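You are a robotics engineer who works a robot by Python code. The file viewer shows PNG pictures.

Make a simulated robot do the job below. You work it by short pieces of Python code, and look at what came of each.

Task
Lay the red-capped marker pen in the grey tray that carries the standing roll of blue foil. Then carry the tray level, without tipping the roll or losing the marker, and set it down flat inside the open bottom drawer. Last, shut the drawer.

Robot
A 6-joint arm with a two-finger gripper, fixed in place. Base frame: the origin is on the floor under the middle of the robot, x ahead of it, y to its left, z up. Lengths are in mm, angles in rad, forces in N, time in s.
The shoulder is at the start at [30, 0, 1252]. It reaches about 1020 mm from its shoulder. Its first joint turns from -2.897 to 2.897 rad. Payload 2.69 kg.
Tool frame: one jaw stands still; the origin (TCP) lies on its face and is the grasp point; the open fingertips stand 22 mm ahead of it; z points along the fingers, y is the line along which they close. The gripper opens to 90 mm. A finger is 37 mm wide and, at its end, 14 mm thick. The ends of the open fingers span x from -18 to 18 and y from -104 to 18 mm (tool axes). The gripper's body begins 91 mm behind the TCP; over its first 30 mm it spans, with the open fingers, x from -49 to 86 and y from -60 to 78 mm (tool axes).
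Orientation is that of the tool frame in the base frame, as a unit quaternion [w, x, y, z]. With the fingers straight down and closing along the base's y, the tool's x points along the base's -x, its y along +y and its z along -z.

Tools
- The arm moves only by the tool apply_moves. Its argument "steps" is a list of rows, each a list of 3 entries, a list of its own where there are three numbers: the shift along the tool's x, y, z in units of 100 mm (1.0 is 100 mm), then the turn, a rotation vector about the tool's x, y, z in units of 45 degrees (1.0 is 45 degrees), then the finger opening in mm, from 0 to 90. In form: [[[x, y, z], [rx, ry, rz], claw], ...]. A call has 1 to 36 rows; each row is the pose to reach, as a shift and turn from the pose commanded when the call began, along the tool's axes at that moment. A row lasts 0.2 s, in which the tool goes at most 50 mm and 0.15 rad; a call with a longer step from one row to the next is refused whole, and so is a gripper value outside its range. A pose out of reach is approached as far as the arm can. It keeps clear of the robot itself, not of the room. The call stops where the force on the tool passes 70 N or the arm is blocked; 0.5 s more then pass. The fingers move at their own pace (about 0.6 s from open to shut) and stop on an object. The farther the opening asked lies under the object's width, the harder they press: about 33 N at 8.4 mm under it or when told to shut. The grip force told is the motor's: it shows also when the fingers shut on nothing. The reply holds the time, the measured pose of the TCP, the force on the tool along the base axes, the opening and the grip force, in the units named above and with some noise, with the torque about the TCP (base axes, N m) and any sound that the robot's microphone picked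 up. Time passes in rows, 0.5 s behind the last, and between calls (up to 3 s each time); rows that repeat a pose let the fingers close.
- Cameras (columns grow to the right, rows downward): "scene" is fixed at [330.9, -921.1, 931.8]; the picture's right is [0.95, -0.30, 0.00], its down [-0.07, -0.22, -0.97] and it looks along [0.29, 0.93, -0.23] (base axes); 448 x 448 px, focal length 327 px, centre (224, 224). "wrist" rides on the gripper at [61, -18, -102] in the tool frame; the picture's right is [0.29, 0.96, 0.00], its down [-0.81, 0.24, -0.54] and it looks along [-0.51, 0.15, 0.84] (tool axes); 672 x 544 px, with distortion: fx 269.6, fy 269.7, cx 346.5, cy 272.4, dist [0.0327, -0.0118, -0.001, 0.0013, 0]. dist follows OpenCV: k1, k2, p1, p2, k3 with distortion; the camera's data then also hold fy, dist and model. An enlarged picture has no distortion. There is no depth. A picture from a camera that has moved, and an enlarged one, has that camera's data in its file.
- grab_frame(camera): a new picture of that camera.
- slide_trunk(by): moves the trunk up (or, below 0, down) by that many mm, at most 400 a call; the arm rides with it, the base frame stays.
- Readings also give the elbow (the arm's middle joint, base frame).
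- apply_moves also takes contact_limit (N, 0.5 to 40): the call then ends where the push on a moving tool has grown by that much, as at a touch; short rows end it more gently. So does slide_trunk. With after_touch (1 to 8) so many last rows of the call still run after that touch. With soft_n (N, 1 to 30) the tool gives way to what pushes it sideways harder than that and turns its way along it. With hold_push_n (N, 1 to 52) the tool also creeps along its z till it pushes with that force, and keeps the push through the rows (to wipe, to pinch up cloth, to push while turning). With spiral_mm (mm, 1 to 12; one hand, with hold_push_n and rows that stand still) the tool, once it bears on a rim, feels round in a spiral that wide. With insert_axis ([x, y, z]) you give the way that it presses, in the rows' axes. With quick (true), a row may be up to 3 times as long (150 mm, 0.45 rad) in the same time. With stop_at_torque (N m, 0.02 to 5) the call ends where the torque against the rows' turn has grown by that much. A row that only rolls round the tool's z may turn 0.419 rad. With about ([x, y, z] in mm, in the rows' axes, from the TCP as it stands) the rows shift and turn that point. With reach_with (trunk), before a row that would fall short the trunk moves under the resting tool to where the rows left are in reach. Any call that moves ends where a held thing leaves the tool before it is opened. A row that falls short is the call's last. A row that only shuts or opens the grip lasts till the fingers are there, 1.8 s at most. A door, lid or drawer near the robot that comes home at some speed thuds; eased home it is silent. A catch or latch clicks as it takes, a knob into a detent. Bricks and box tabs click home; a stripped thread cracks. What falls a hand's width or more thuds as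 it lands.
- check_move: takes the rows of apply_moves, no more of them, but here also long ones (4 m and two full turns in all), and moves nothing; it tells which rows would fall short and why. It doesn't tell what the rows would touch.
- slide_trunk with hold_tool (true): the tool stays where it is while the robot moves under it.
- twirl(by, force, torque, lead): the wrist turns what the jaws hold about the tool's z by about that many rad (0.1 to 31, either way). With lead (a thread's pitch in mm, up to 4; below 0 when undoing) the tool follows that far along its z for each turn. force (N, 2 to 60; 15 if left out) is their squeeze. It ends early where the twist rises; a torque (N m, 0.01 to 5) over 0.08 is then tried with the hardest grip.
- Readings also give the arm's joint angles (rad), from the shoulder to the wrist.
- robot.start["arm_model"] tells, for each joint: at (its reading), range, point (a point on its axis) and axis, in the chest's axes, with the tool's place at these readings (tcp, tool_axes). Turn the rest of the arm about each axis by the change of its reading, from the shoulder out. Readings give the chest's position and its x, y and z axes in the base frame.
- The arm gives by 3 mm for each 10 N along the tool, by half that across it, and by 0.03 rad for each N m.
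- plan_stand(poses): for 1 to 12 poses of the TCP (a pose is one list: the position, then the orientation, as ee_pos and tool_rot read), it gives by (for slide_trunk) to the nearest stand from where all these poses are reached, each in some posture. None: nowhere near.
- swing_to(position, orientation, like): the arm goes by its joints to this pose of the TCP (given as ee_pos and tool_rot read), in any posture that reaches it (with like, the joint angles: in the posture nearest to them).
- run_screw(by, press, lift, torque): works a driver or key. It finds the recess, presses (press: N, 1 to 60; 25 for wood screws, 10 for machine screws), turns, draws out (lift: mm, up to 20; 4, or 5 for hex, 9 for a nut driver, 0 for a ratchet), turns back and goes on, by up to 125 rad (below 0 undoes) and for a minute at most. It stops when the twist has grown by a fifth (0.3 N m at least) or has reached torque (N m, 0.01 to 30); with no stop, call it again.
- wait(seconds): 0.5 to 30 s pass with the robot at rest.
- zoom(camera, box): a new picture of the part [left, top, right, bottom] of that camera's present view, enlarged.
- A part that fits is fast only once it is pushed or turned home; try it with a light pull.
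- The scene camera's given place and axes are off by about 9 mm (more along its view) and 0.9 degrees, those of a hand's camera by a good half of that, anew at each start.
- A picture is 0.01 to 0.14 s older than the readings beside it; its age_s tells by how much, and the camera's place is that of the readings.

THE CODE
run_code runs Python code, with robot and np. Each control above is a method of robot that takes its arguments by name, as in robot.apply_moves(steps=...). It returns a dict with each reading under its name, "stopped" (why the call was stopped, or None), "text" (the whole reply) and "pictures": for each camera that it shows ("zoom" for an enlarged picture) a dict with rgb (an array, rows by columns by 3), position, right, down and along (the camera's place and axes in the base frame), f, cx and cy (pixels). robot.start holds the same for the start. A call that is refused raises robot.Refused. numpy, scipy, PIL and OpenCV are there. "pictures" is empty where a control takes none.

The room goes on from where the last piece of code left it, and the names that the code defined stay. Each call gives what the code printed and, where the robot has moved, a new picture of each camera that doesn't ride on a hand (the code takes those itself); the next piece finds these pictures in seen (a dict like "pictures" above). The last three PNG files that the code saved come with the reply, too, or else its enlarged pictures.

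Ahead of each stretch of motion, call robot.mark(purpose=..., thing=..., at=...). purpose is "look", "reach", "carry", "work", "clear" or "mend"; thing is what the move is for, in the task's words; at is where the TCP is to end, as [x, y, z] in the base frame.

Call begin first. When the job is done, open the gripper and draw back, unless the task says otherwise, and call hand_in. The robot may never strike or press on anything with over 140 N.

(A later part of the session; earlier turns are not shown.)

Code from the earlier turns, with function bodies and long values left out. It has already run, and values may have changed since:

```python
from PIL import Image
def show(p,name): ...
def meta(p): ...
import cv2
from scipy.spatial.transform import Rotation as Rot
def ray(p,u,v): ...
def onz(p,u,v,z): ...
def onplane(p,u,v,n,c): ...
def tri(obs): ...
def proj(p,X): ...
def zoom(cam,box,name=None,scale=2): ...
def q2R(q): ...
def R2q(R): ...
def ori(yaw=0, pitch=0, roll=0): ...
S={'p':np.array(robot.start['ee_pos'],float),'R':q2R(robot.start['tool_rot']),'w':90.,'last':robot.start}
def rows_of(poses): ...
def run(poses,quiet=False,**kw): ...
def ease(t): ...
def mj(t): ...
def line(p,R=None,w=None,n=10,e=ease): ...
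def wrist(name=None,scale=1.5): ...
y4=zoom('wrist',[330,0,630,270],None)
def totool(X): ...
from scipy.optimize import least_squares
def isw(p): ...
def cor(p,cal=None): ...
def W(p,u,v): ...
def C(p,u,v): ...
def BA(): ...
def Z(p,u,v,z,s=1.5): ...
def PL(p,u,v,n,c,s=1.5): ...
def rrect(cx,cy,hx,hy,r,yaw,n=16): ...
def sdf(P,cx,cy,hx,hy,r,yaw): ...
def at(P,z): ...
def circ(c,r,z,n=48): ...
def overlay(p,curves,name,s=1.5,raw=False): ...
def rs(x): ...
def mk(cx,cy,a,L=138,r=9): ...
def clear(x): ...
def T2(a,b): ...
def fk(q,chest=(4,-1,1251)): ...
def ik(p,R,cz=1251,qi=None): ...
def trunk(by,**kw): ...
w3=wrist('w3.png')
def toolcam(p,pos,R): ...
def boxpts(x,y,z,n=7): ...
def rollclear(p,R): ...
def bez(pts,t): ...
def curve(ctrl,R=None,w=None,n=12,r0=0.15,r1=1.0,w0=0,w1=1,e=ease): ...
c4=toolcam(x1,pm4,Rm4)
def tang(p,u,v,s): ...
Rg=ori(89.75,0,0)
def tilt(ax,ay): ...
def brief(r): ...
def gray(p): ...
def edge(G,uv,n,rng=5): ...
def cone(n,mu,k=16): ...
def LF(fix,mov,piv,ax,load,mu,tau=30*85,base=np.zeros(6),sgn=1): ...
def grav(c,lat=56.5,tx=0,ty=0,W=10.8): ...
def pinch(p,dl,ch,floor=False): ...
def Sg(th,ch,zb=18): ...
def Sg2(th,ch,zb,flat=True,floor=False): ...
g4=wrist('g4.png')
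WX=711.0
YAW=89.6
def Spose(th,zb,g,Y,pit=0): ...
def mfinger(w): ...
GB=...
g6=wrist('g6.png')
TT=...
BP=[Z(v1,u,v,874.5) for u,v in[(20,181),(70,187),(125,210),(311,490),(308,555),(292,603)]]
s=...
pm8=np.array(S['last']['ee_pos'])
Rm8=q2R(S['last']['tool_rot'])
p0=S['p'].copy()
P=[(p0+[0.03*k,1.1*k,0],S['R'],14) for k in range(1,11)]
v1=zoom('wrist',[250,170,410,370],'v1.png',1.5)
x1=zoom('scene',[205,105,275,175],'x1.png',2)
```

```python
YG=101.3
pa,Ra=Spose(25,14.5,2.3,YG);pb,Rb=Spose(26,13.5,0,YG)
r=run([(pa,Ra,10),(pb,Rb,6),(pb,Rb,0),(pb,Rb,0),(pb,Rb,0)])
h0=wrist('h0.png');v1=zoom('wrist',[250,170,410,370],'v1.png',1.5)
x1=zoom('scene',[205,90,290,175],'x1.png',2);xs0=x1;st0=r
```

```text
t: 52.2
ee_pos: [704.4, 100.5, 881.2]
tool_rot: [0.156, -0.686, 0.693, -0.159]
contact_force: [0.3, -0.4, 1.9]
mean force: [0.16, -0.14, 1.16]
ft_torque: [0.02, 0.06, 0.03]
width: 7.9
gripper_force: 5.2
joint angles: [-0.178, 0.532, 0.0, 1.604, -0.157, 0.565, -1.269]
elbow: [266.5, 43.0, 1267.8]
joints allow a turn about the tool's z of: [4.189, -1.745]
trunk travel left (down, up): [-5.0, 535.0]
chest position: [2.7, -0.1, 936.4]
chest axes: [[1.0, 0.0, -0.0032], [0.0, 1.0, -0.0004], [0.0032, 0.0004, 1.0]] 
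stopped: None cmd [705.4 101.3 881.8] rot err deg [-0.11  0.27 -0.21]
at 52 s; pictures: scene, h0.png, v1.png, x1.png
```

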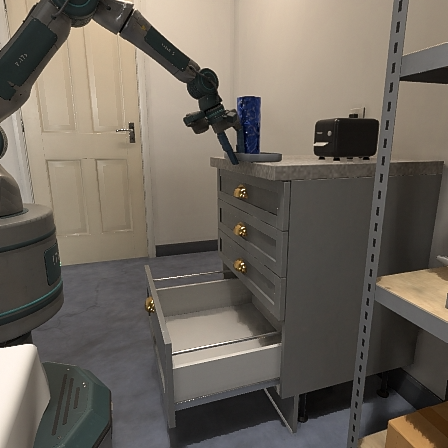

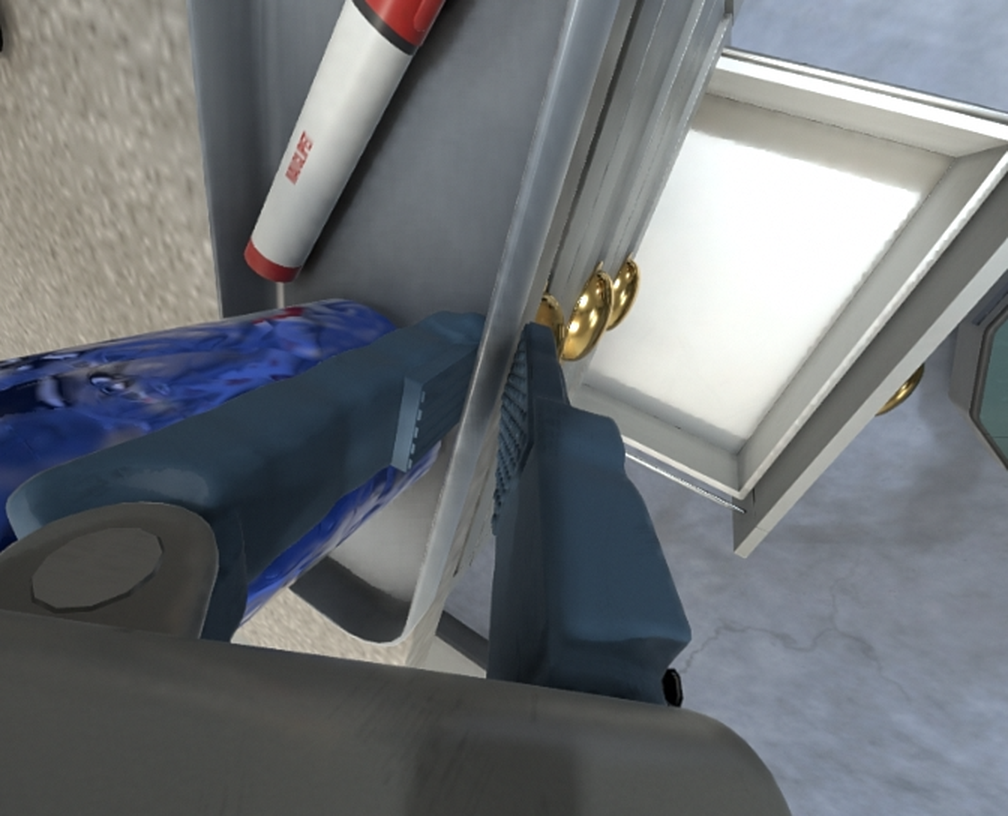

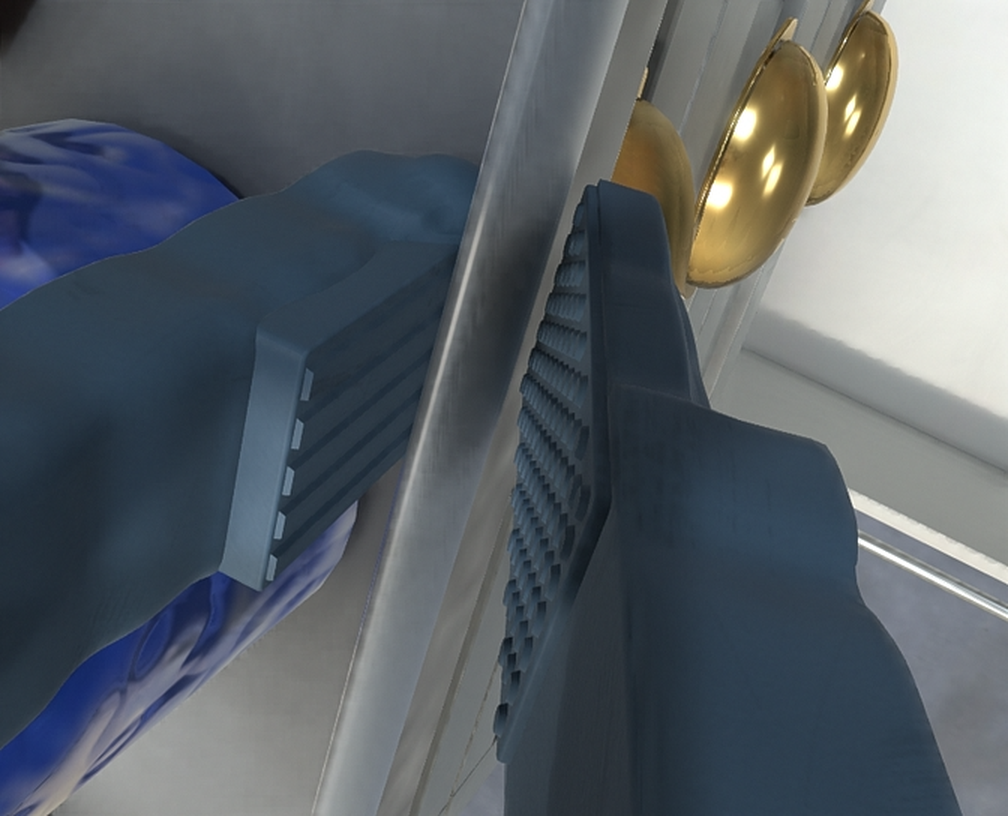

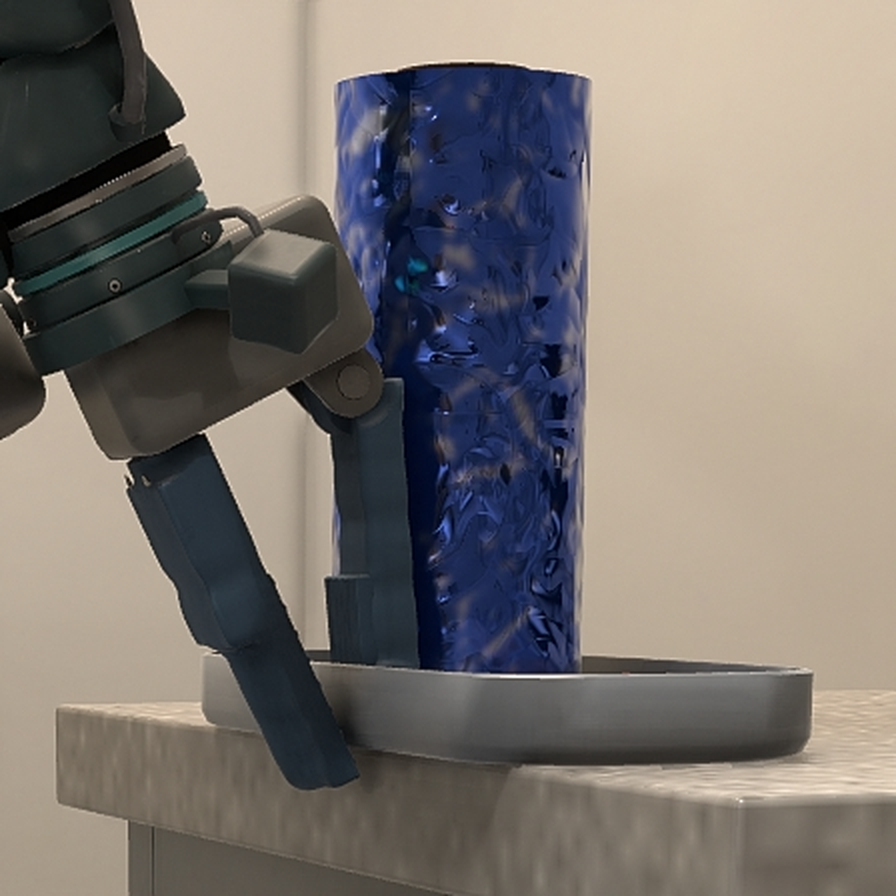

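```python
r=robot.wait(seconds=0.5);print(r['text']);S['last']=r
v1=zoom('wrist',[250,170,410,370],'v1.png',1.5)
```

```text
t: 52.7
ee_pos: [704.4, 100.5, 881.2]
tool_rot: [0.156, -0.686, 0.693, -0.159]
contact_force: [0.4, -0.1, 1.3]
mean force: [0.01, -0.16, 1.44]
ft_torque: [0.02, 0.03, -0.02]
width: 7.9
gripper_force: 5.3
joint angles: [-0.178, 0.532, 0.0, 1.604, -0.157, 0.565, -1.269]
elbow: [266.5, 43.0, 1267.8]
trunk travel left (down, up): [-5.0, 535.0]
chest position: [2.7, -0.1, 936.4]
chest axes: [[1.0, 0.0, -0.0032], [0.0, 1.0, -0.0004], [0.0032, 0.0004, 1.0]]
at 53 s; pictures: scene, v1.png
```

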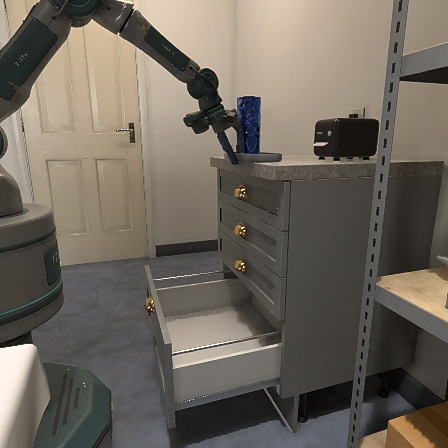

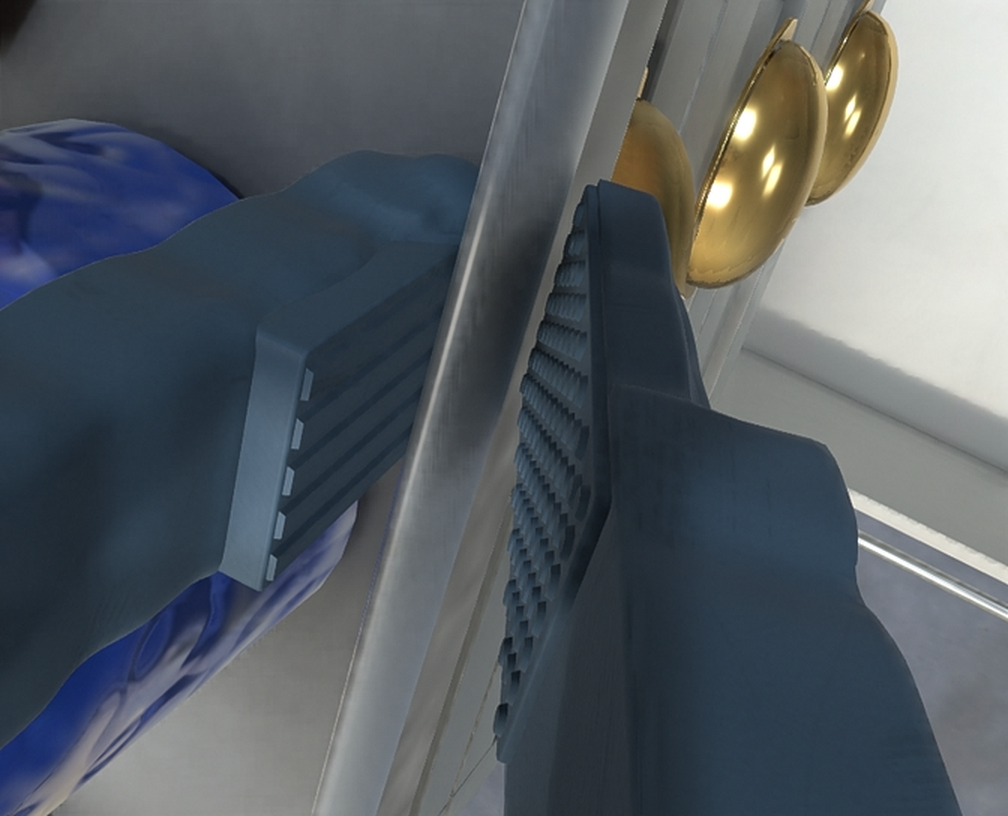

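```python
r=run([(pb,Rb,0),(pb,Rb,0)])
```

```text
t: 53.2
ee_pos: [704.4, 100.5, 881.2]
tool_rot: [0.156, -0.686, 0.693, -0.159]
contact_force: [0.6, -0.2, 1.5]
mean force: [0.2, -0.59, 1.32]
ft_torque: [-0.02, 0.07, -0.02]
width: 7.9
gripper_force: 4.7
joint angles: [-0.178, 0.532, 0.0, 1.604, -0.157, 0.565, -1.269]
elbow: [266.5, 43.0, 1267.8]
joints allow a turn about the tool's z of: [4.189, -1.745]
trunk travel left (down, up): [-5.0, 535.0]
chest position: [2.7, -0.1, 936.4]
chest axes: [[1.0, 0.0, -0.0032], [0.0, 1.0, -0.0005], [0.0032, 0.0005, 1.0]] 
stopped: None cmd [705.4 101.3 881.8] rot err deg [-0.11  0.27 -0.21]
at 53 s; pictures: scene
```

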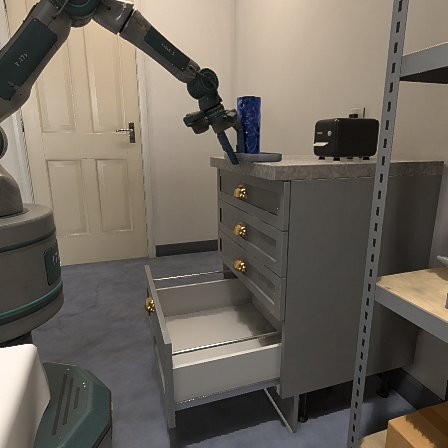

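```python
robot.mark(purpose='mend',thing='grey tray',at=[705,102,882])
pb,Rb=Spose(26,13.7,0,102.3)
r=run([(pb,Rb,13),(pb,Rb,13)],quiet=True);brief(r)
r=run([(pb,Rb,0),(pb,Rb,0),(pb,Rb,0)])
h0=wrist('h0.png');v1=zoom('wrist',[250,170,410,370],'v1.png',1.5)
x1=zoom('scene',[205,90,290,175],'x1.png',2);st0=r
```

```text
53.7 [703.9, 102.4, 882.6] F [0.4, -1.2, 0.9] T [0.01, -0.02, -0.01] w 12.2 0.0 tilt [  0.19 -25.91  -0.41] None
t: 55.0
ee_pos: [704.2, 102.6, 882.5]
tool_rot: [0.157, -0.685, 0.694, -0.156]
contact_force: [1.4, 0.2, 2.5]
mean force: [0.95, -0.3, 0.86]
ft_torque: [-0.13, 0.35, -0.06]
width: 6.6
gripper_force: 32.7
joint angles: [-0.18, 0.532, 0.0, 1.602, -0.15, 0.569, -1.271]
elbow: [262.5, 41.9, 1266.0]
joints allow a turn about the tool's z of: [4.189, -1.745]
trunk travel left (down, up): [-5.0, 535.0]
chest position: [2.9, -0.1, 936.4]
chest axes: [[1.0, 0.0, -0.0034], [0.0, 1.0, -0.0005], [0.0034, 0.0005, 1.0]] 
stopped: None cmd [705.3 102.3 882. ] rot err deg [ 0.24  0.42 -0.29]
at 55 s; pictures: scene, h0.png, v1.png, x1.png
```

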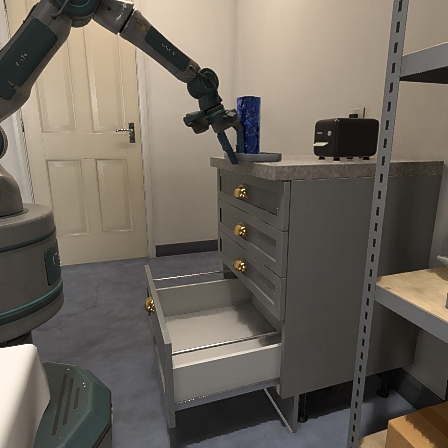

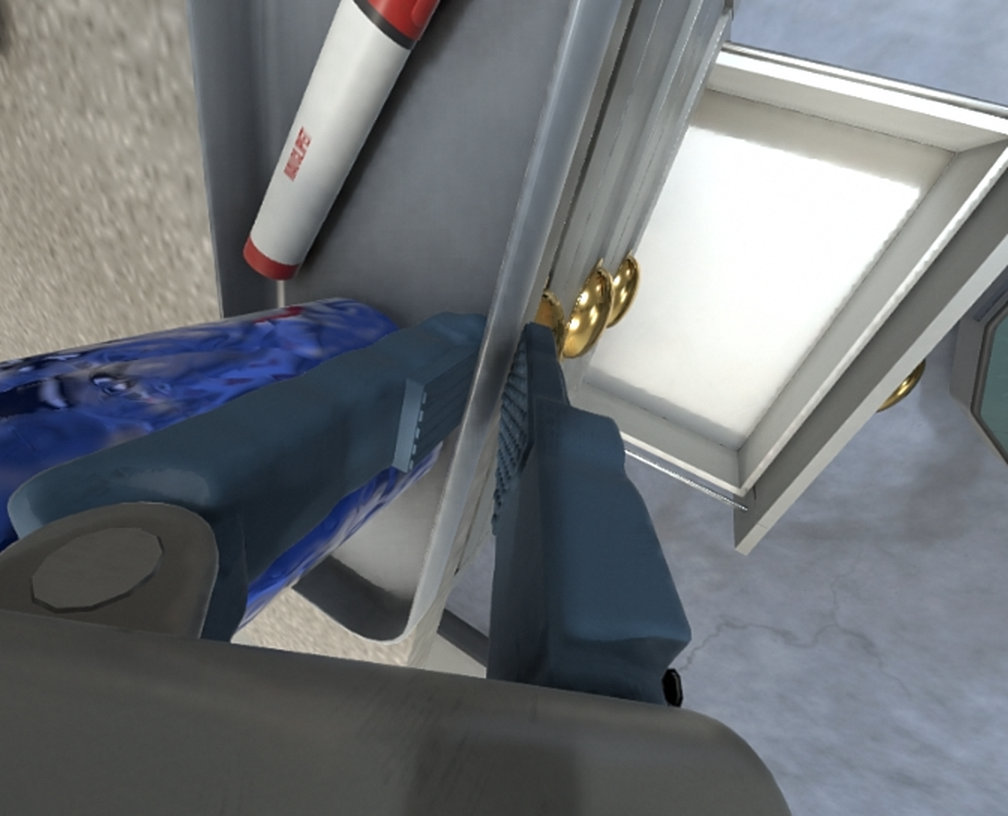

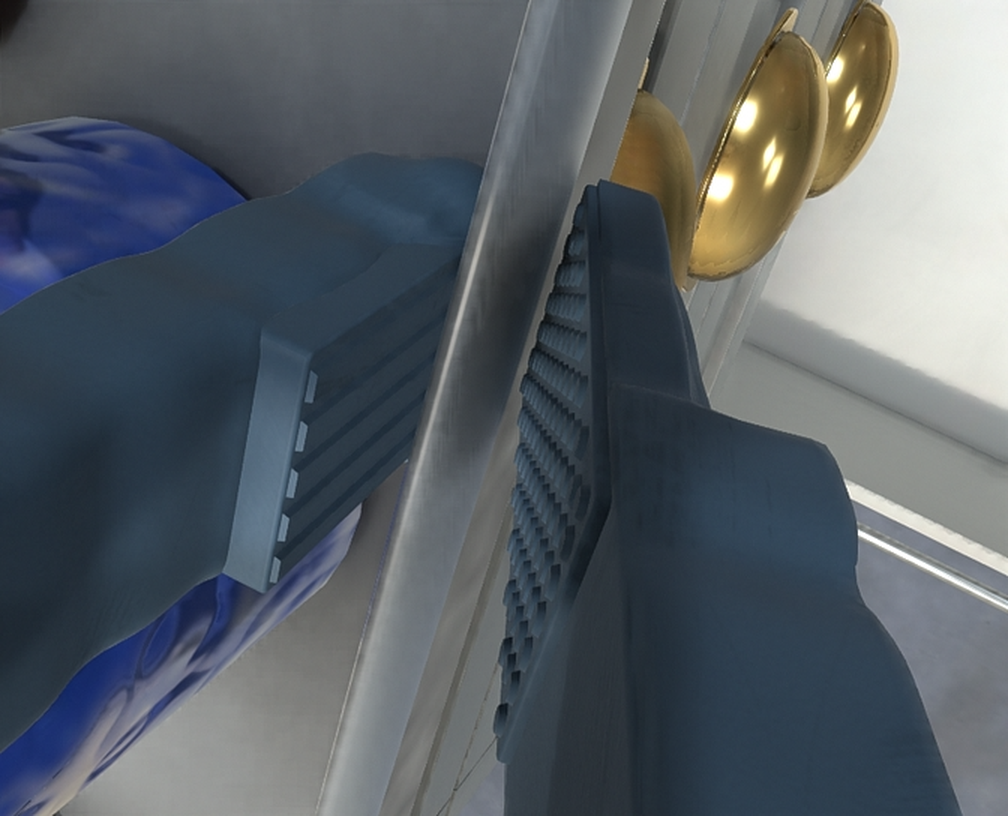

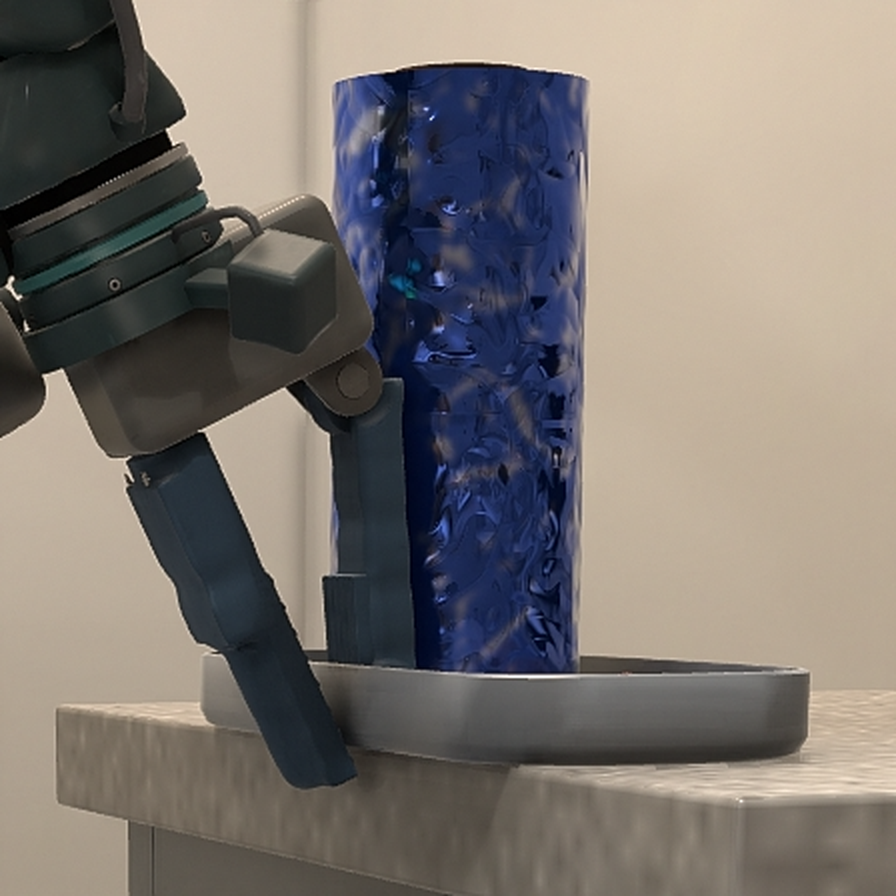

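```python
robot.mark(purpose='carry',thing='grey tray',at=[610,200,200])
EL=np.array([0,0,13.7]);E0=pb+Rb.apply(EL)
def Epose(E,th,tx=0,yaw=YAW):
    R=Rot.from_euler('z',yaw-90,degrees=True)*Rot.from_euler('x',tx,degrees=True)*ori(90,0,th);return np.array(E,float)-R.apply(EL),R
for dz,th,tx in[(4,29,0.4),(7,32,0.8)]:
    p,R=Epose(E0+[0,0,dz],th,tx);r=run(line(p,R,0,n=5),quiet=True);brief(r)
    if r['contact_force'][2]<-10.2:break
h1=wrist('h1.png');v1=zoom('wrist',[250,170,410,370],'v1.png',1.5)
x1=zoom('scene',[205,90,290,175],'x1.png',2)
```

```text
56.2 [703.7, 102.2, 882.1] F [-0.6, 0.0, -9.3] T [-0.26, 0.57, 0.02] w 7.3 32.7 tilt [  0.18 -27.74  -0.33] None
57.5 [703.3, 103.4, 884.0] F [-0.2, 0.1, -10.0] T [-0.33, 0.49, 0.0] w 7.3 33.5 tilt [  0.18 -31.26  -0.25] None
at 58 s; pictures: scene, h1.png, v1.png, x1.png
```

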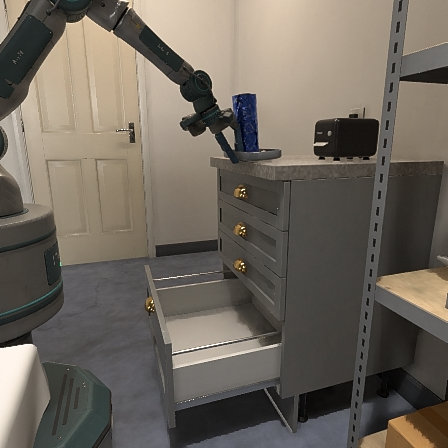

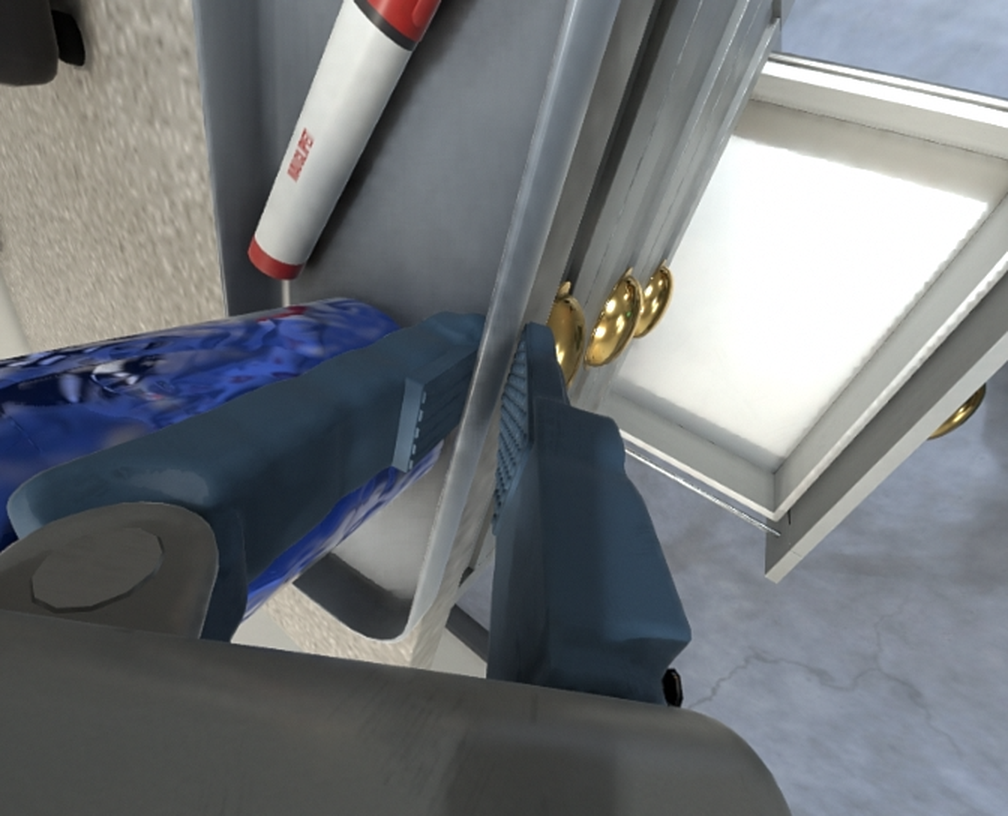

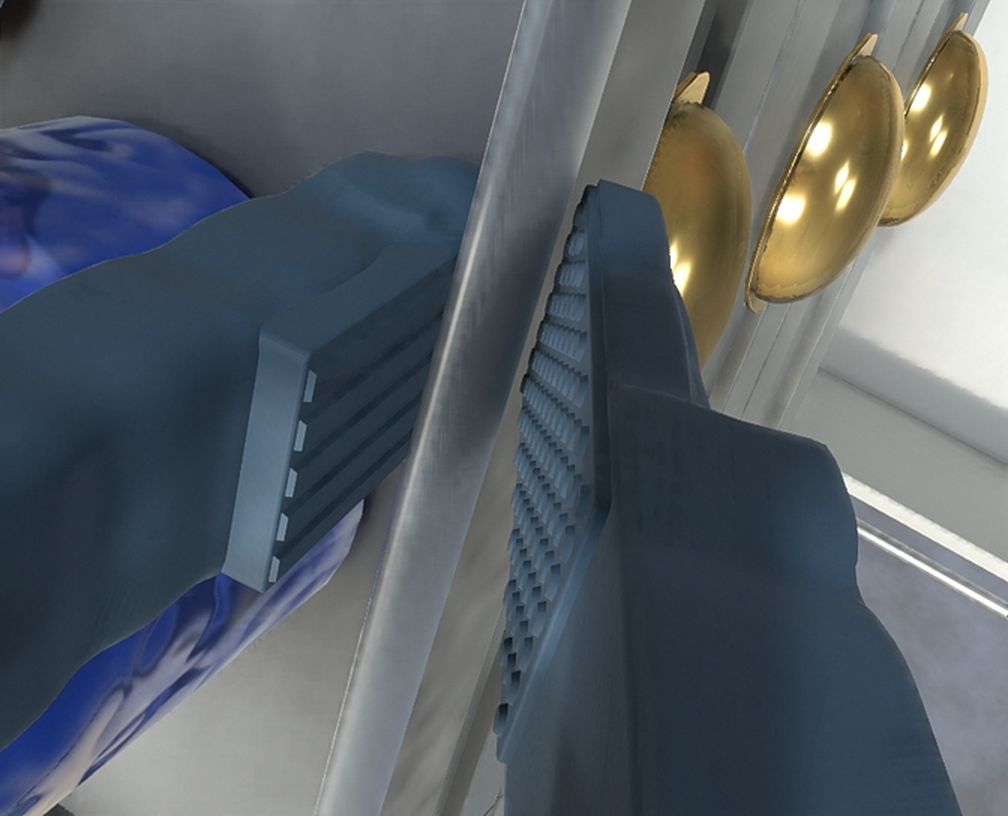

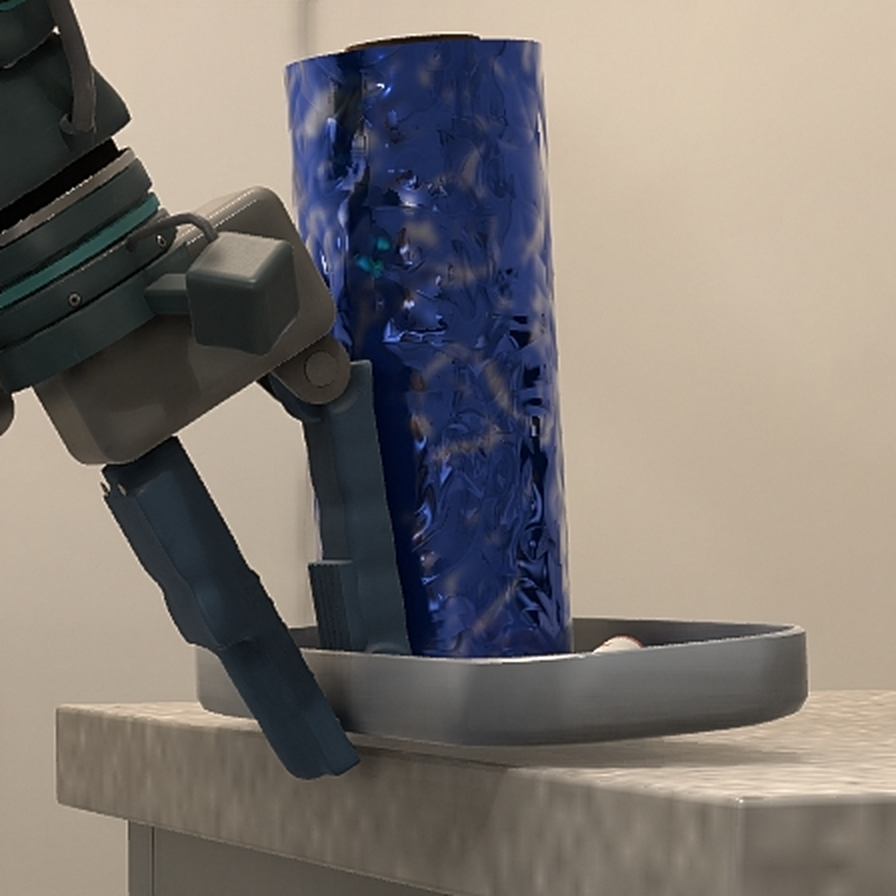

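```python
p,R=Epose(E0+[0,0,13],28.5,0.8);P=line(p,R,0,n=6)
r=run(P+[P[-1]]*3,quiet=True);brief(r)
h2=wrist();v1=zoom('wrist',[250,170,410,370],'v1.png',1.5)
x1=zoom('scene',[205,90,290,175],'x1.png',2);st2=r
Image.fromarray(np.dstack([gray(h1),gray(h2),gray(h2)]).astype(np.uint8)).resize((1008,816),Image.LANCZOS).save('cmp.png')
print([onplane(c4,u/2,v/2,[1,0,0],0).round(0)[1:].tolist() for u,v in[(86,200),(90,250),(110,277),(163,288),(165,335),(200,358),(290,358),(155,158),(95,178),(265,160),(280,70),(232,5)]])
```

```text
60.6 [704.3, 101.8, 894.5] F [-0.03, 0.06, -10.01] T [-0.34, 0.62, -0.01] w 7.3 33.0 tilt [  0.76 -28.33  -0.33] None
[[101.0, -172.0], [102.0, -156.0], [97.0, -146.0], [79.0, -140.0], [81.0, -125.0], [70.0, -116.0], [39.0, -111.0], [76.0, -181.0], [97.0, -178.0], [40.0, -174.0], [32.0, -200.0], [45.0, -222.0]]
at 61 s; pictures: scene, v1.png, x1.png, cmp.png
```

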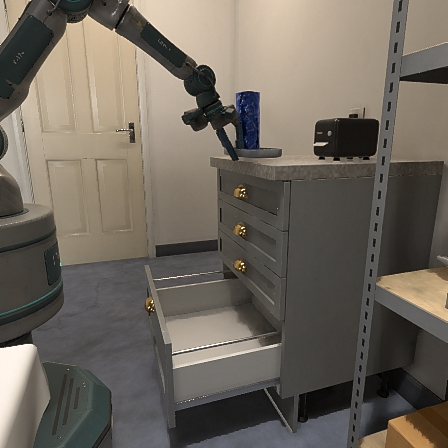

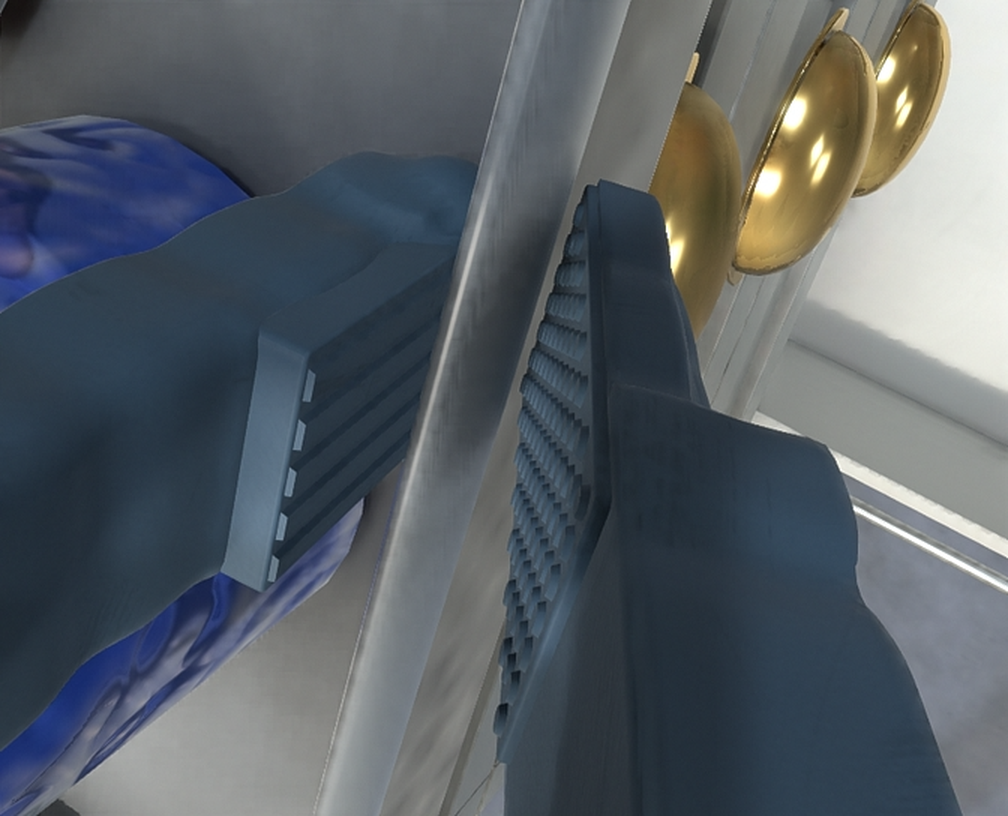

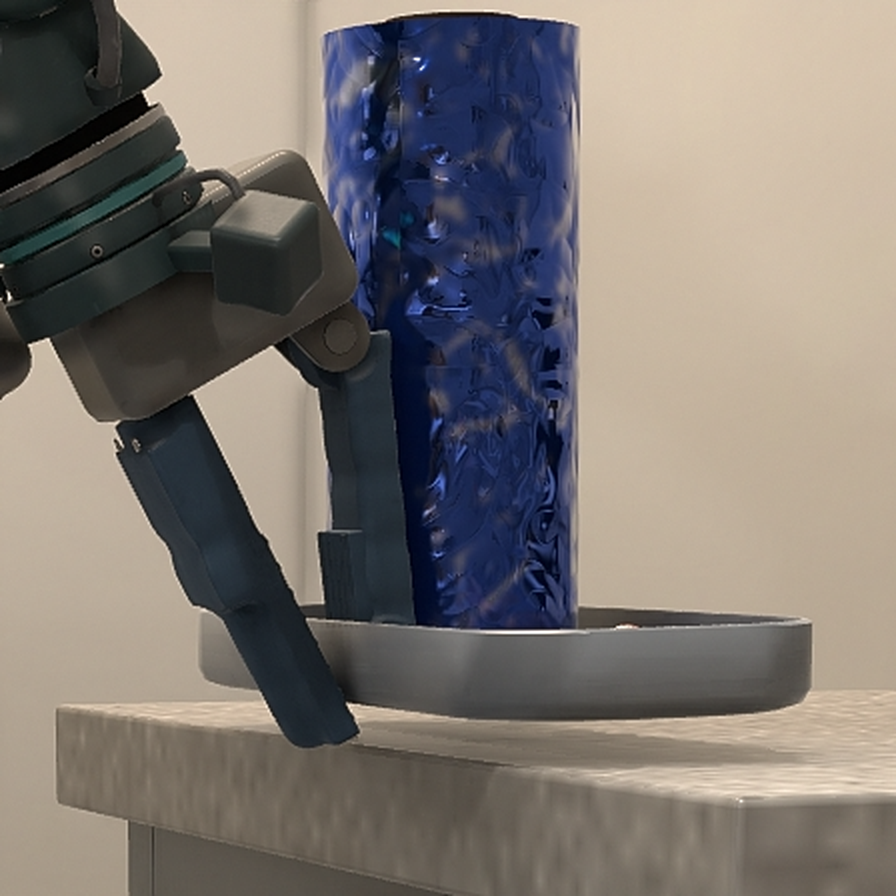

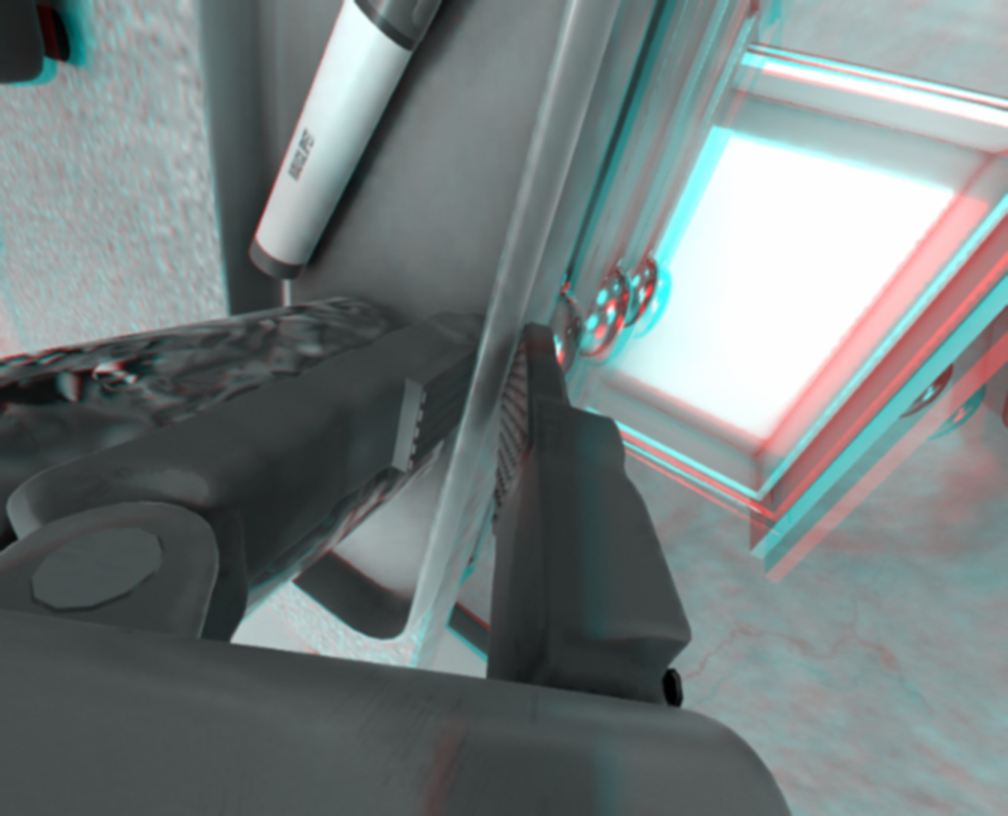

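```python
h3=wrist()
def flow(pa,pb_,pts=((298,155),(268,262),(385,25),(400,48),(345,300),(385,636))):
    a=gray(pa).astype(np.uint8);b=gray(pb_);b=np.clip(b*gray(pa)[20:180,160:330].mean()/b[20:180,160:330].mean(),0,255).astype(np.uint8)
    f=(np.array(pts)/1.5).astype(np.float32);g=cv2.calcOpticalFlowPyrLK(a,b,f,None,winSize=(21,21),maxLevel=1)[0];return (g-f).round(2).tolist()
print('h1-h2',np.round(flow(h1,h2),2).tolist());print('h2-h3',np.round(flow(h2,h3),2).tolist())
THS=27.2
Rrel=ori(90,0,THS)   # tool in tray frame, origin at the gripped bottom edge
tray_pts=np.vstack([at(rrect(54.5,18.5,54.5,152,37,0,n=6),z) for z in(0,25)]+[np.array([[x,y,z] for x in(0,109) for y in np.linspace(-96,133,14) for z in(0,25)])])
roll_pts=np.vstack([circ((56,38),40,z,24) for z in np.linspace(5,205,11)])
LOAD=Rrel.inv().apply(np.vstack([tray_pts,roll_pts]))+EL
GB=np.vstack([boxpts((-31,31),(-57,24),(-137,-92),4),boxpts((30,86),(-40,5),(-150,-95),4),boxpts((-50,-23),(-15,35),(-140,-89),3),boxpts((-45,30),(30,81),(-181,-112),5),boxpts((-18,18),(40,103),(-178,-144),4),boxpts((-19,19),(0,23),(-91,-30),3),boxpts((-19,19),(0,16),(-30,20),3)]+[circ((0,2),44,z,24) for z in range(-220,-119,20)])
def boxd(P,lo,hi):
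    q=np.maximum(np.array(lo)-P,P-np.array(hi));return np.linalg.norm(np.maximum(q,0),axis=1)+np.minimum(q.max(1),0)
OBS={'counter':((720,-151,831),(1340,454,870)),'fronts':((747,-148,422),(1300,453,831)),'h1':((714,102,730),(750,202,785)),'h2':((714,102,597),(750,202,650)),'h3':((714,102,463),(750,202,516)),
 'panel':((418,-148,148),(437,453,416)),'boxfront':((437,-115,170),(453,420,318)),'sideR':((437,-118,170),(900,-98,372)),'sideL':((437,405,170),(900,425,372)),'carcR':((765,-150,148),(1300,-128,831)),'carcL':((765,432,148),(1300,453,831))}
def clearance(p,R,q=None):
    G=R.apply(np.vstack([GB,LOAD]))+p;out={k:boxd(G,*b).min() for k,b in OBS.items()}
    if q is not None:
        pts=fk(q,(3,0,936))[2];wr=p+R.apply([0,0,-238]);seg=np.linspace(pts[4],wr,15)
        out['arm']=min((boxd(seg,*b)-52).min() for b in OBS.values())
    return out
res=[]
for psi in(-30,-20,-10,0,10,20,30):
  for Y in(45,60,100,150,200,220):
    row=[]
    for z in(650,450,330,290,240,195):
        best=max(((min(clearance(*Epose([x,Y,z],29,0.8,90+psi)).values()),x) for x in range(520,700,5)));row.append((round(best[0]),best[1]))
    q,e=ik(*Epose([row[-1][1],Y,195],29,0.8,90+psi),936,[0,1.7,0,1,1.0*np.sign(psi-np.degrees(Y/520)),0.3,-1.5])
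    res.append((min(a for a,b in row),psi,Y,row,q.round(2).tolist(),round(e,1)))
for r_ in sorted(res,key=lambda a:-a[0])[:16]:print(r_)
```

```text
h1-h2 [[0.82, 0.08], [0.43, -0.86], [0.88, 0.72], [0.47, 0.25], [0.38, -0.33], [0.07, -0.47]]
h2-h3 [[-0.0, 0.01], [0.0, -0.01], [0.01, -0.02], [-0.01, 0.0], [-0.05, -0.03], [-0.01, -0.0]]
(21, 30, 45, [(80, 520), (52, 545), (27, 620), (21, 625), (24, 630), (25, 665)], [0.04, 1.94, 0.0, 0.85, -1.29, -0.28, -0.79], 0.0)
(21, 30, 60, [(80, 520), (52, 545), (27, 620), (21, 625), (24, 630), (33, 655)], [0.01, 1.93, 0.0, 0.9, -1.12, -0.29, -0.93], 0.0)
(21, 30, 100, [(60, 520), (45, 535), (27, 620), (21, 625), (24, 630), (33, 655)], [-0.07, 1.93, 0.0, 0.9, -1.03, -0.27, -0.96], 0.0)
(21, 30, 150, [(47, 520), (40, 525), (28, 620), (21, 625), (24, 630), (33, 655)], [-0.17, 1.94, 0.0, 0.87, -0.94, -0.23, -0.95], 0.0)
(18, 20, 200, [(56, 520), (52, 525), (18, 645), (18, 645), (18, 650), (18, 695)], [-0.28, 2.06, 0.0, 0.53, -2.39, -0.07, 0.77], 0.0)
(17, 30, 200, [(47, 520), (40, 525), (17, 660), (17, 660), (17, 660), (17, 695)], [-0.24, 2.06, 0.0, 0.52, 1.09, 0.17, -2.9], 2.7)
(15, 0, 220, [(85, 520), (77, 525), (15, 635), (15, 640), (15, 640), (15, 695)], [-0.38, 2.06, 0.0, 0.5, -1.05, 0.19, -0.19], 7.2)
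(15, 10, 200, [(70, 520), (70, 520), (20, 625), (15, 635), (20, 640), (19, 660)], [-0.33, 1.96, 0.0, 0.8, 0.5, -0.13, -1.92], 0.0)
(11, -10, 220, [(86, 520), (76, 530), (15, 620), (11, 635), (14, 635), (18, 695)], [-0.41, 2.06, 0.0, 0.49, -1.05, 0.29, -0.01], 12.9)
(10, 20, 45, [(89, 520), (66, 540), (18, 620), (10, 625), (16, 635), (24, 655)], [-0.0, 1.91, 0.0, 0.95, -0.74, -0.27, -1.15], 0.0)
(10, 20, 60, [(88, 520), (66, 540), (18, 620), (10, 625), (15, 635), (24, 655)], [-0.03, 1.91, 0.0, 0.95, -0.69, -0.26, -1.17], 0.0)
(10, 20, 100, [(74, 520), (61, 535), (18, 620), (10, 625), (15, 635), (24, 655)], [-0.11, 1.92, 0.0, 0.94, -0.57, -0.24, -1.22], 0.0)
(10, 20, 150, [(59, 520), (54, 525), (18, 620), (10, 625), (15, 635), (24, 655)], [-0.2, 1.93, 0.0, 0.9, -0.43, -0.2, -1.27], 0.0)
(8, 0, 200, [(85, 520), (77, 525), (16, 620), (8, 630), (16, 640), (19, 655)], [-0.38, 1.96, 0.0, 0.79, -2.07, 0.19, 0.85], 0.0)
(6, -20, 220, [(77, 520), (66, 530), (12, 615), (6, 625), (14, 630), (18, 695)], [-0.44, 2.06, 0.0, 0.47, -1.0, 0.39, 0.11], 20.8)
(5, -30, 220, [(61, 520), (51, 530), (12, 605), (5, 615), (15, 625), (19, 640)], [-0.51, 2.06, 0.0, 0.52, -1.03, 0.5, 0.37], 1.0)
at 61 s; pictures: none, as the robot has not moved
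```

```python
sharp=np.array([[x,y,z] for x in(0,109) for y in(-133.5,170.5) for z in(0,25)])
LOAD=Rrel.inv().apply(np.vstack([tray_pts,roll_pts,sharp]))+EL
for psi in(30,35,40):
  for Y in(70,100):
    row=[]
    for z in(860,800,700,600,500,450,410,380,350,320,290,260,230,195):
        cs=[(min(clearance(*Epose([x,Y,z],29,0.8,90+psi)).values()),x) for x in range(480,700,4)];b=max(cs);ok=[x for c,x in cs if c>=min(b[0]-1,18)]
        row.append((z,round(b[0]),min(ok),max(ok)))
    print(psi,Y,row)
```

```text
30 70 [(860, 79, 480, 540), (800, 80, 480, 540), (700, 106, 480, 564), (600, 106, 480, 564), (500, 83, 480, 564), (450, 42, 480, 564), (410, 30, 544, 568), (380, 33, 544, 576), (350, 32, 592, 628), (320, 24, 616, 628), (290, 20, 624, 628), (260, 21, 624, 628), (230, 28, 628, 660), (195, 32, 640, 696)]
30 100 [(860, 79, 480, 540), (800, 80, 480, 540), (700, 97, 480, 564), (600, 96, 480, 564), (500, 81, 480, 564), (450, 40, 480, 564), (410, 30, 544, 568), (380, 33, 544, 576), (350, 32, 592, 628), (320, 24, 616, 628), (290, 20, 624, 628), (260, 21, 624, 628), (230, 28, 628, 660), (195, 32, 640, 696)]
35 70 [(860, 74, 480, 536), (800, 75, 480, 536), (700, 101, 480, 560), (600, 101, 480, 560), (500, 81, 480, 560), (450, 37, 480, 560), (410, 22, 556, 560), (380, 25, 556, 572), (350, 37, 588, 632), (320, 31, 608, 632), (290, 27, 616, 632), (260, 27, 616, 632), (230, 31, 620, 668), (195, 40, 632, 696)]
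35 100 [(860, 74, 480, 536), (800, 75, 480, 536), (700, 85, 480, 560), (600, 84, 480, 560), (500, 77, 480, 560), (450, 36, 480, 560), (410, 22, 556, 560), (380, 25, 556, 572), (350, 37, 588, 632), (320, 31, 608, 632), (290, 27, 616, 632), (260, 27, 616, 632), (230, 31, 620, 668), (195, 40, 632, 696)]
40 70 [(860, 71, 480, 532), (800, 71, 480, 532), (700, 92, 480, 556), (600, 91, 480, 556), (500, 81, 480, 556), (450, 36, 480, 556), (410, 14, 560, 564), (380, 18, 568, 568), (350, 43, 584, 636), (320, 38, 600, 640), (290, 33, 612, 640), (260, 33, 612, 640), (230, 35, 612, 672), (195, 35, 624, 696)]
40 100 [(860, 71, 480, 532), (800, 71, 480, 532), (700, 74, 480, 552), (600, 73, 480, 548), (500, 73, 480, 548), (450, 36, 480, 552), (410, 14, 560, 564), (380, 18, 568, 568), (350, 43, 584, 636), (320, 38, 600, 640), (290, 33, 612, 640), (260, 33, 612, 640), (230, 37, 612, 672), (195, 44, 624, 696)]
at 61 s; pictures: none, as the robot has not moved
```

```python
E1=E0+[0,0,13];PSI=123.0;TH=29.0;TX=0.8
def cl(t): return float(np.clip(t,0,1))
P=[];N=36
for i in range(1,N+1):
    a=ease(cl(i/19));b=ease(cl((i-17)/(N-17)));up=8*ease(cl(i/7))
    E=np.array([E1[0]+(535-E1[0])*a,E1[1]+(85-E1[1])*a,E1[2]+up+(700-E1[2]-8)*b])
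    p,R=Epose(E,28.5+(TH-28.5)*ease(cl(i/6)),TX,YAW+(PSI-YAW)*ease(cl((i-3)/26)));P.append((p,R,0))
q=np.array(S['last']['joint angles'])
for k,(p,R,w) in enumerate(P):
    q,e=ik(p,R,936,q);c=clearance(p,R,q)
    if k%3==2:print(p.round(0),q.round(2),round(e,1),min(c,key=c.get),round(min(c.values())))
t=robot.check_move(steps=rows_of(P))['text'];print(t)
if t.startswith('every'):
    robot.mark(purpose='carry',thing='grey tray',at=[640,82,205])
    r=run(P)
    h4=wrist('h4.png');print(np.round(flow(h2,h4),2).tolist())
```

```text
[693. 101. 898.] [-0.18  0.48  0.    1.67 -0.16  0.5  -1.26] 0.0 counter 15
[663.  98. 902.] [-0.18  0.41  0.    1.78 -0.15  0.46 -1.29] 0.0 counter 21
[623.  94. 903.] [-0.17  0.32  0.    1.91 -0.09  0.41 -1.4 ] 0.0 counter 21
[583.  89. 903.] [-0.15  0.23  0.    2.04  0.04  0.36 -1.6 ] 0.0 counter 22
[549.  85. 903.] [-0.13  0.16  0.    2.14  0.21  0.35 -1.87] 0.0 counter 34
[530.  83. 901.] [-0.1   0.13  0.    2.19  0.39  0.36 -2.15] 0.0 counter 41
[529.  82. 881.] [-0.07  0.17  0.    2.2   0.58  0.35 -2.44] 0.0 counter 29
[529.  82. 844.] [-0.05  0.25  0.    2.23  0.83  0.32 -2.79] 0.0 counter 24
[529.  81. 800.] [-0.05  0.34  0.    2.23  1.    0.28 -3.  ] 9.3 counter 27
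[530.  81. 757.] [-0.07  0.43  0.    2.2   1.    0.25 -3.  ] 26.5 fronts 48
[530.  81. 725.] [-0.08  0.5   0.    2.17  1.    0.23 -3.  ] 38.5 fronts 48
[530.  81. 712.] [-0.08  0.53  0.    2.16  1.    0.22 -3.  ] 43.1 fronts 48
would fall short: row 27, 28, 29, 30, 31, 32, 33, 34, 35, 36 (row 27: joint 6 at its end (1 is at the shoulder); short by 10.0 mm and 0.017 rad; another posture of the arm reaches the last pose; with reach_with the robot looks for a place from which the rows are in reach)
at 61 s; pictures: scene
```

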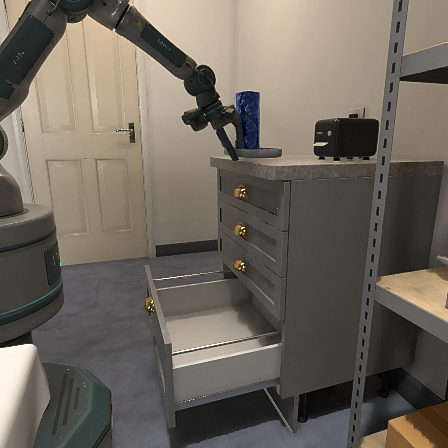

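```python
xg=zoom('scene',[160,40,290,170],'xg.png',2)
xd=zoom('wrist',[360,10,672,400],'xd.png',1.5)
GB=np.vstack([boxpts((-31,31),(-57,24),(-137,-92),3),boxpts((30,86),(-40,5),(-150,-95),3),boxpts((-50,-23),(-15,35),(-140,-89),2),boxpts((-40,12),(35,81),(-181,-114),3),circ((7,90),14,-177,12),circ((7,90),14,-145,12),boxpts((-19,19),(0,23),(-91,-30),2),boxpts((-19,19),(0,16),(-30,20),2)]+[circ((0,2),44,z,24) for z in range(-220,-119,25)])
OBS={k:v for k,v in OBS.items() if k[0]!='h'}
from scipy.spatial import cKDTree
HP=np.array([[747-33*np.cos(a)*np.cos(b),152+50*np.sin(a)*np.cos(b),z0_+45*np.sin(b)] for z0_ in(735,602,468,480) for a in np.linspace(-np.pi/2,np.pi/2,21) for b in np.linspace(0,np.pi/2,7)]);HT=cKDTree(HP)
def clearance(p,R,q=None):
    G=R.apply(np.vstack([GB,LOAD]))+p;out={k:boxd(G,*b).min() for k,b in OBS.items()};out['handles']=HT.query(G)[0].min()
    wr=p+R.apply([0,0,-238]);seg=wr[None] if q is None else np.linspace(fk(q,(3,0,936))[2][4],wr,15)
    out['arm']=min((boxd(seg,*b)-52).min() for b in OBS.values())
    return out
for psi,Y in[(0,215),(0,205),(-10,215),(-25,80),(-33,90),(-40,100),(-45,110),(-50,120),(-55,130)]:
    row=[]
    for z in(450,410,380,350,320,290,260,230,195):
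        cs=[(min(clearance(*Epose([x,Y,z],28.7,0.8,90+psi)).values()),x) for x in range(520,680,4)];b=max(cs);ok=[x for c,x in cs if c>=min(b[0]-1,18)]
        row.append((z,round(b[0]),min(ok),max(ok)))
    q,e=ik(*Epose([row[-1][2],Y,190],22,0,90+psi),936,[-.3,1.9,0,.9,-1.7,0.3,.8])
    print(psi,Y,row,q.round(2),round(e,1))
```

```text
0 215 [(450, 78, 520, 588), (410, 45, 520, 620), (380, 22, 520, 624), (350, 20, 588, 632), (320, 20, 624, 632), (290, 16, 636, 636), (260, 16, 636, 640), (230, 16, 636, 640), (195, 19, 656, 676)] [-0.39  2.02  0.    0.6  -0.69  0.22 -0.53] 0.0
0 205 [(450, 78, 520, 588), (410, 50, 520, 620), (380, 31, 520, 624), (350, 29, 588, 632), (320, 23, 624, 632), (290, 16, 636, 636), (260, 16, 636, 640), (230, 16, 636, 640), (195, 19, 656, 676)] [-0.37  2.    0.    0.63 -0.74  0.2  -0.49] 0.0
-10 215 [(450, 78, 520, 592), (410, 46, 520, 592), (380, 24, 520, 596), (350, 22, 588, 628), (320, 21, 624, 628), (290, 14, 632, 636), (260, 14, 632, 636), (230, 15, 636, 636), (195, 19, 656, 676)] [-0.41  2.05  0.    0.52 -0.7   0.33 -0.35] 0.0
-25 80 [(450, 31, 520, 532), (410, 35, 520, 556), (380, 14, 520, 568), (350, 11, 572, 616), (320, 11, 604, 616), (290, 11, 620, 620), (260, 11, 620, 620), (230, 11, 620, 636), (195, 11, 636, 676)] [-0.23  1.92  0.    0.88 -1.4   0.23  0.46] 0.0
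-33 90 [(450, 14, 520, 520), (410, 26, 528, 544), (380, 19, 532, 548), (350, 17, 572, 608), (320, 17, 600, 608), (290, 15, 612, 612), (260, 15, 612, 612), (230, 17, 616, 628), (195, 17, 632, 676)] [-0.27  1.93  0.    0.83 -1.19  0.3   0.41] 0.0
-40 100 [(450, 5, 528, 532), (410, 15, 540, 540), (380, 16, 540, 544), (350, 26, 564, 604), (320, 24, 592, 604), (290, 18, 604, 608), (260, 19, 604, 608), (230, 26, 608, 624), (195, 26, 620, 676)] [-0.3   1.93  0.    0.83 -1.11  0.36  0.48] 0.0
-45 110 [(450, 6, 524, 528), (410, 9, 540, 540), (380, 12, 544, 612), (350, 33, 560, 604), (320, 27, 584, 604), (290, 23, 596, 604), (260, 23, 596, 604), (230, 31, 600, 628), (195, 29, 612, 676)] [-0.33  1.94  0.    0.82 -1.03  0.4   0.51] 0.0
-50 120 [(450, 6, 520, 524), (410, 3, 544, 544), (380, 12, 552, 608), (350, 37, 560, 604), (320, 32, 576, 604), (290, 27, 588, 604), (260, 28, 588, 604), (230, 34, 592, 628), (195, 34, 604, 676)] [-0.36  1.95  0.    0.79 -0.95  0.45  0.54] 0.0
-55 130 [(450, 5, 520, 524), (410, -2, 544, 548), (380, 12, 560, 608), (350, 37, 568, 604), (320, 30, 584, 604), (290, 29, 584, 604), (260, 29, 584, 604), (230, 37, 584, 628), (195, 41, 592, 676)] [-0.39  1.95  0.    0.79 -0.9   0.48  0.6 ] 0.0
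at 61 s; pictures: xg.png, xd.png
```

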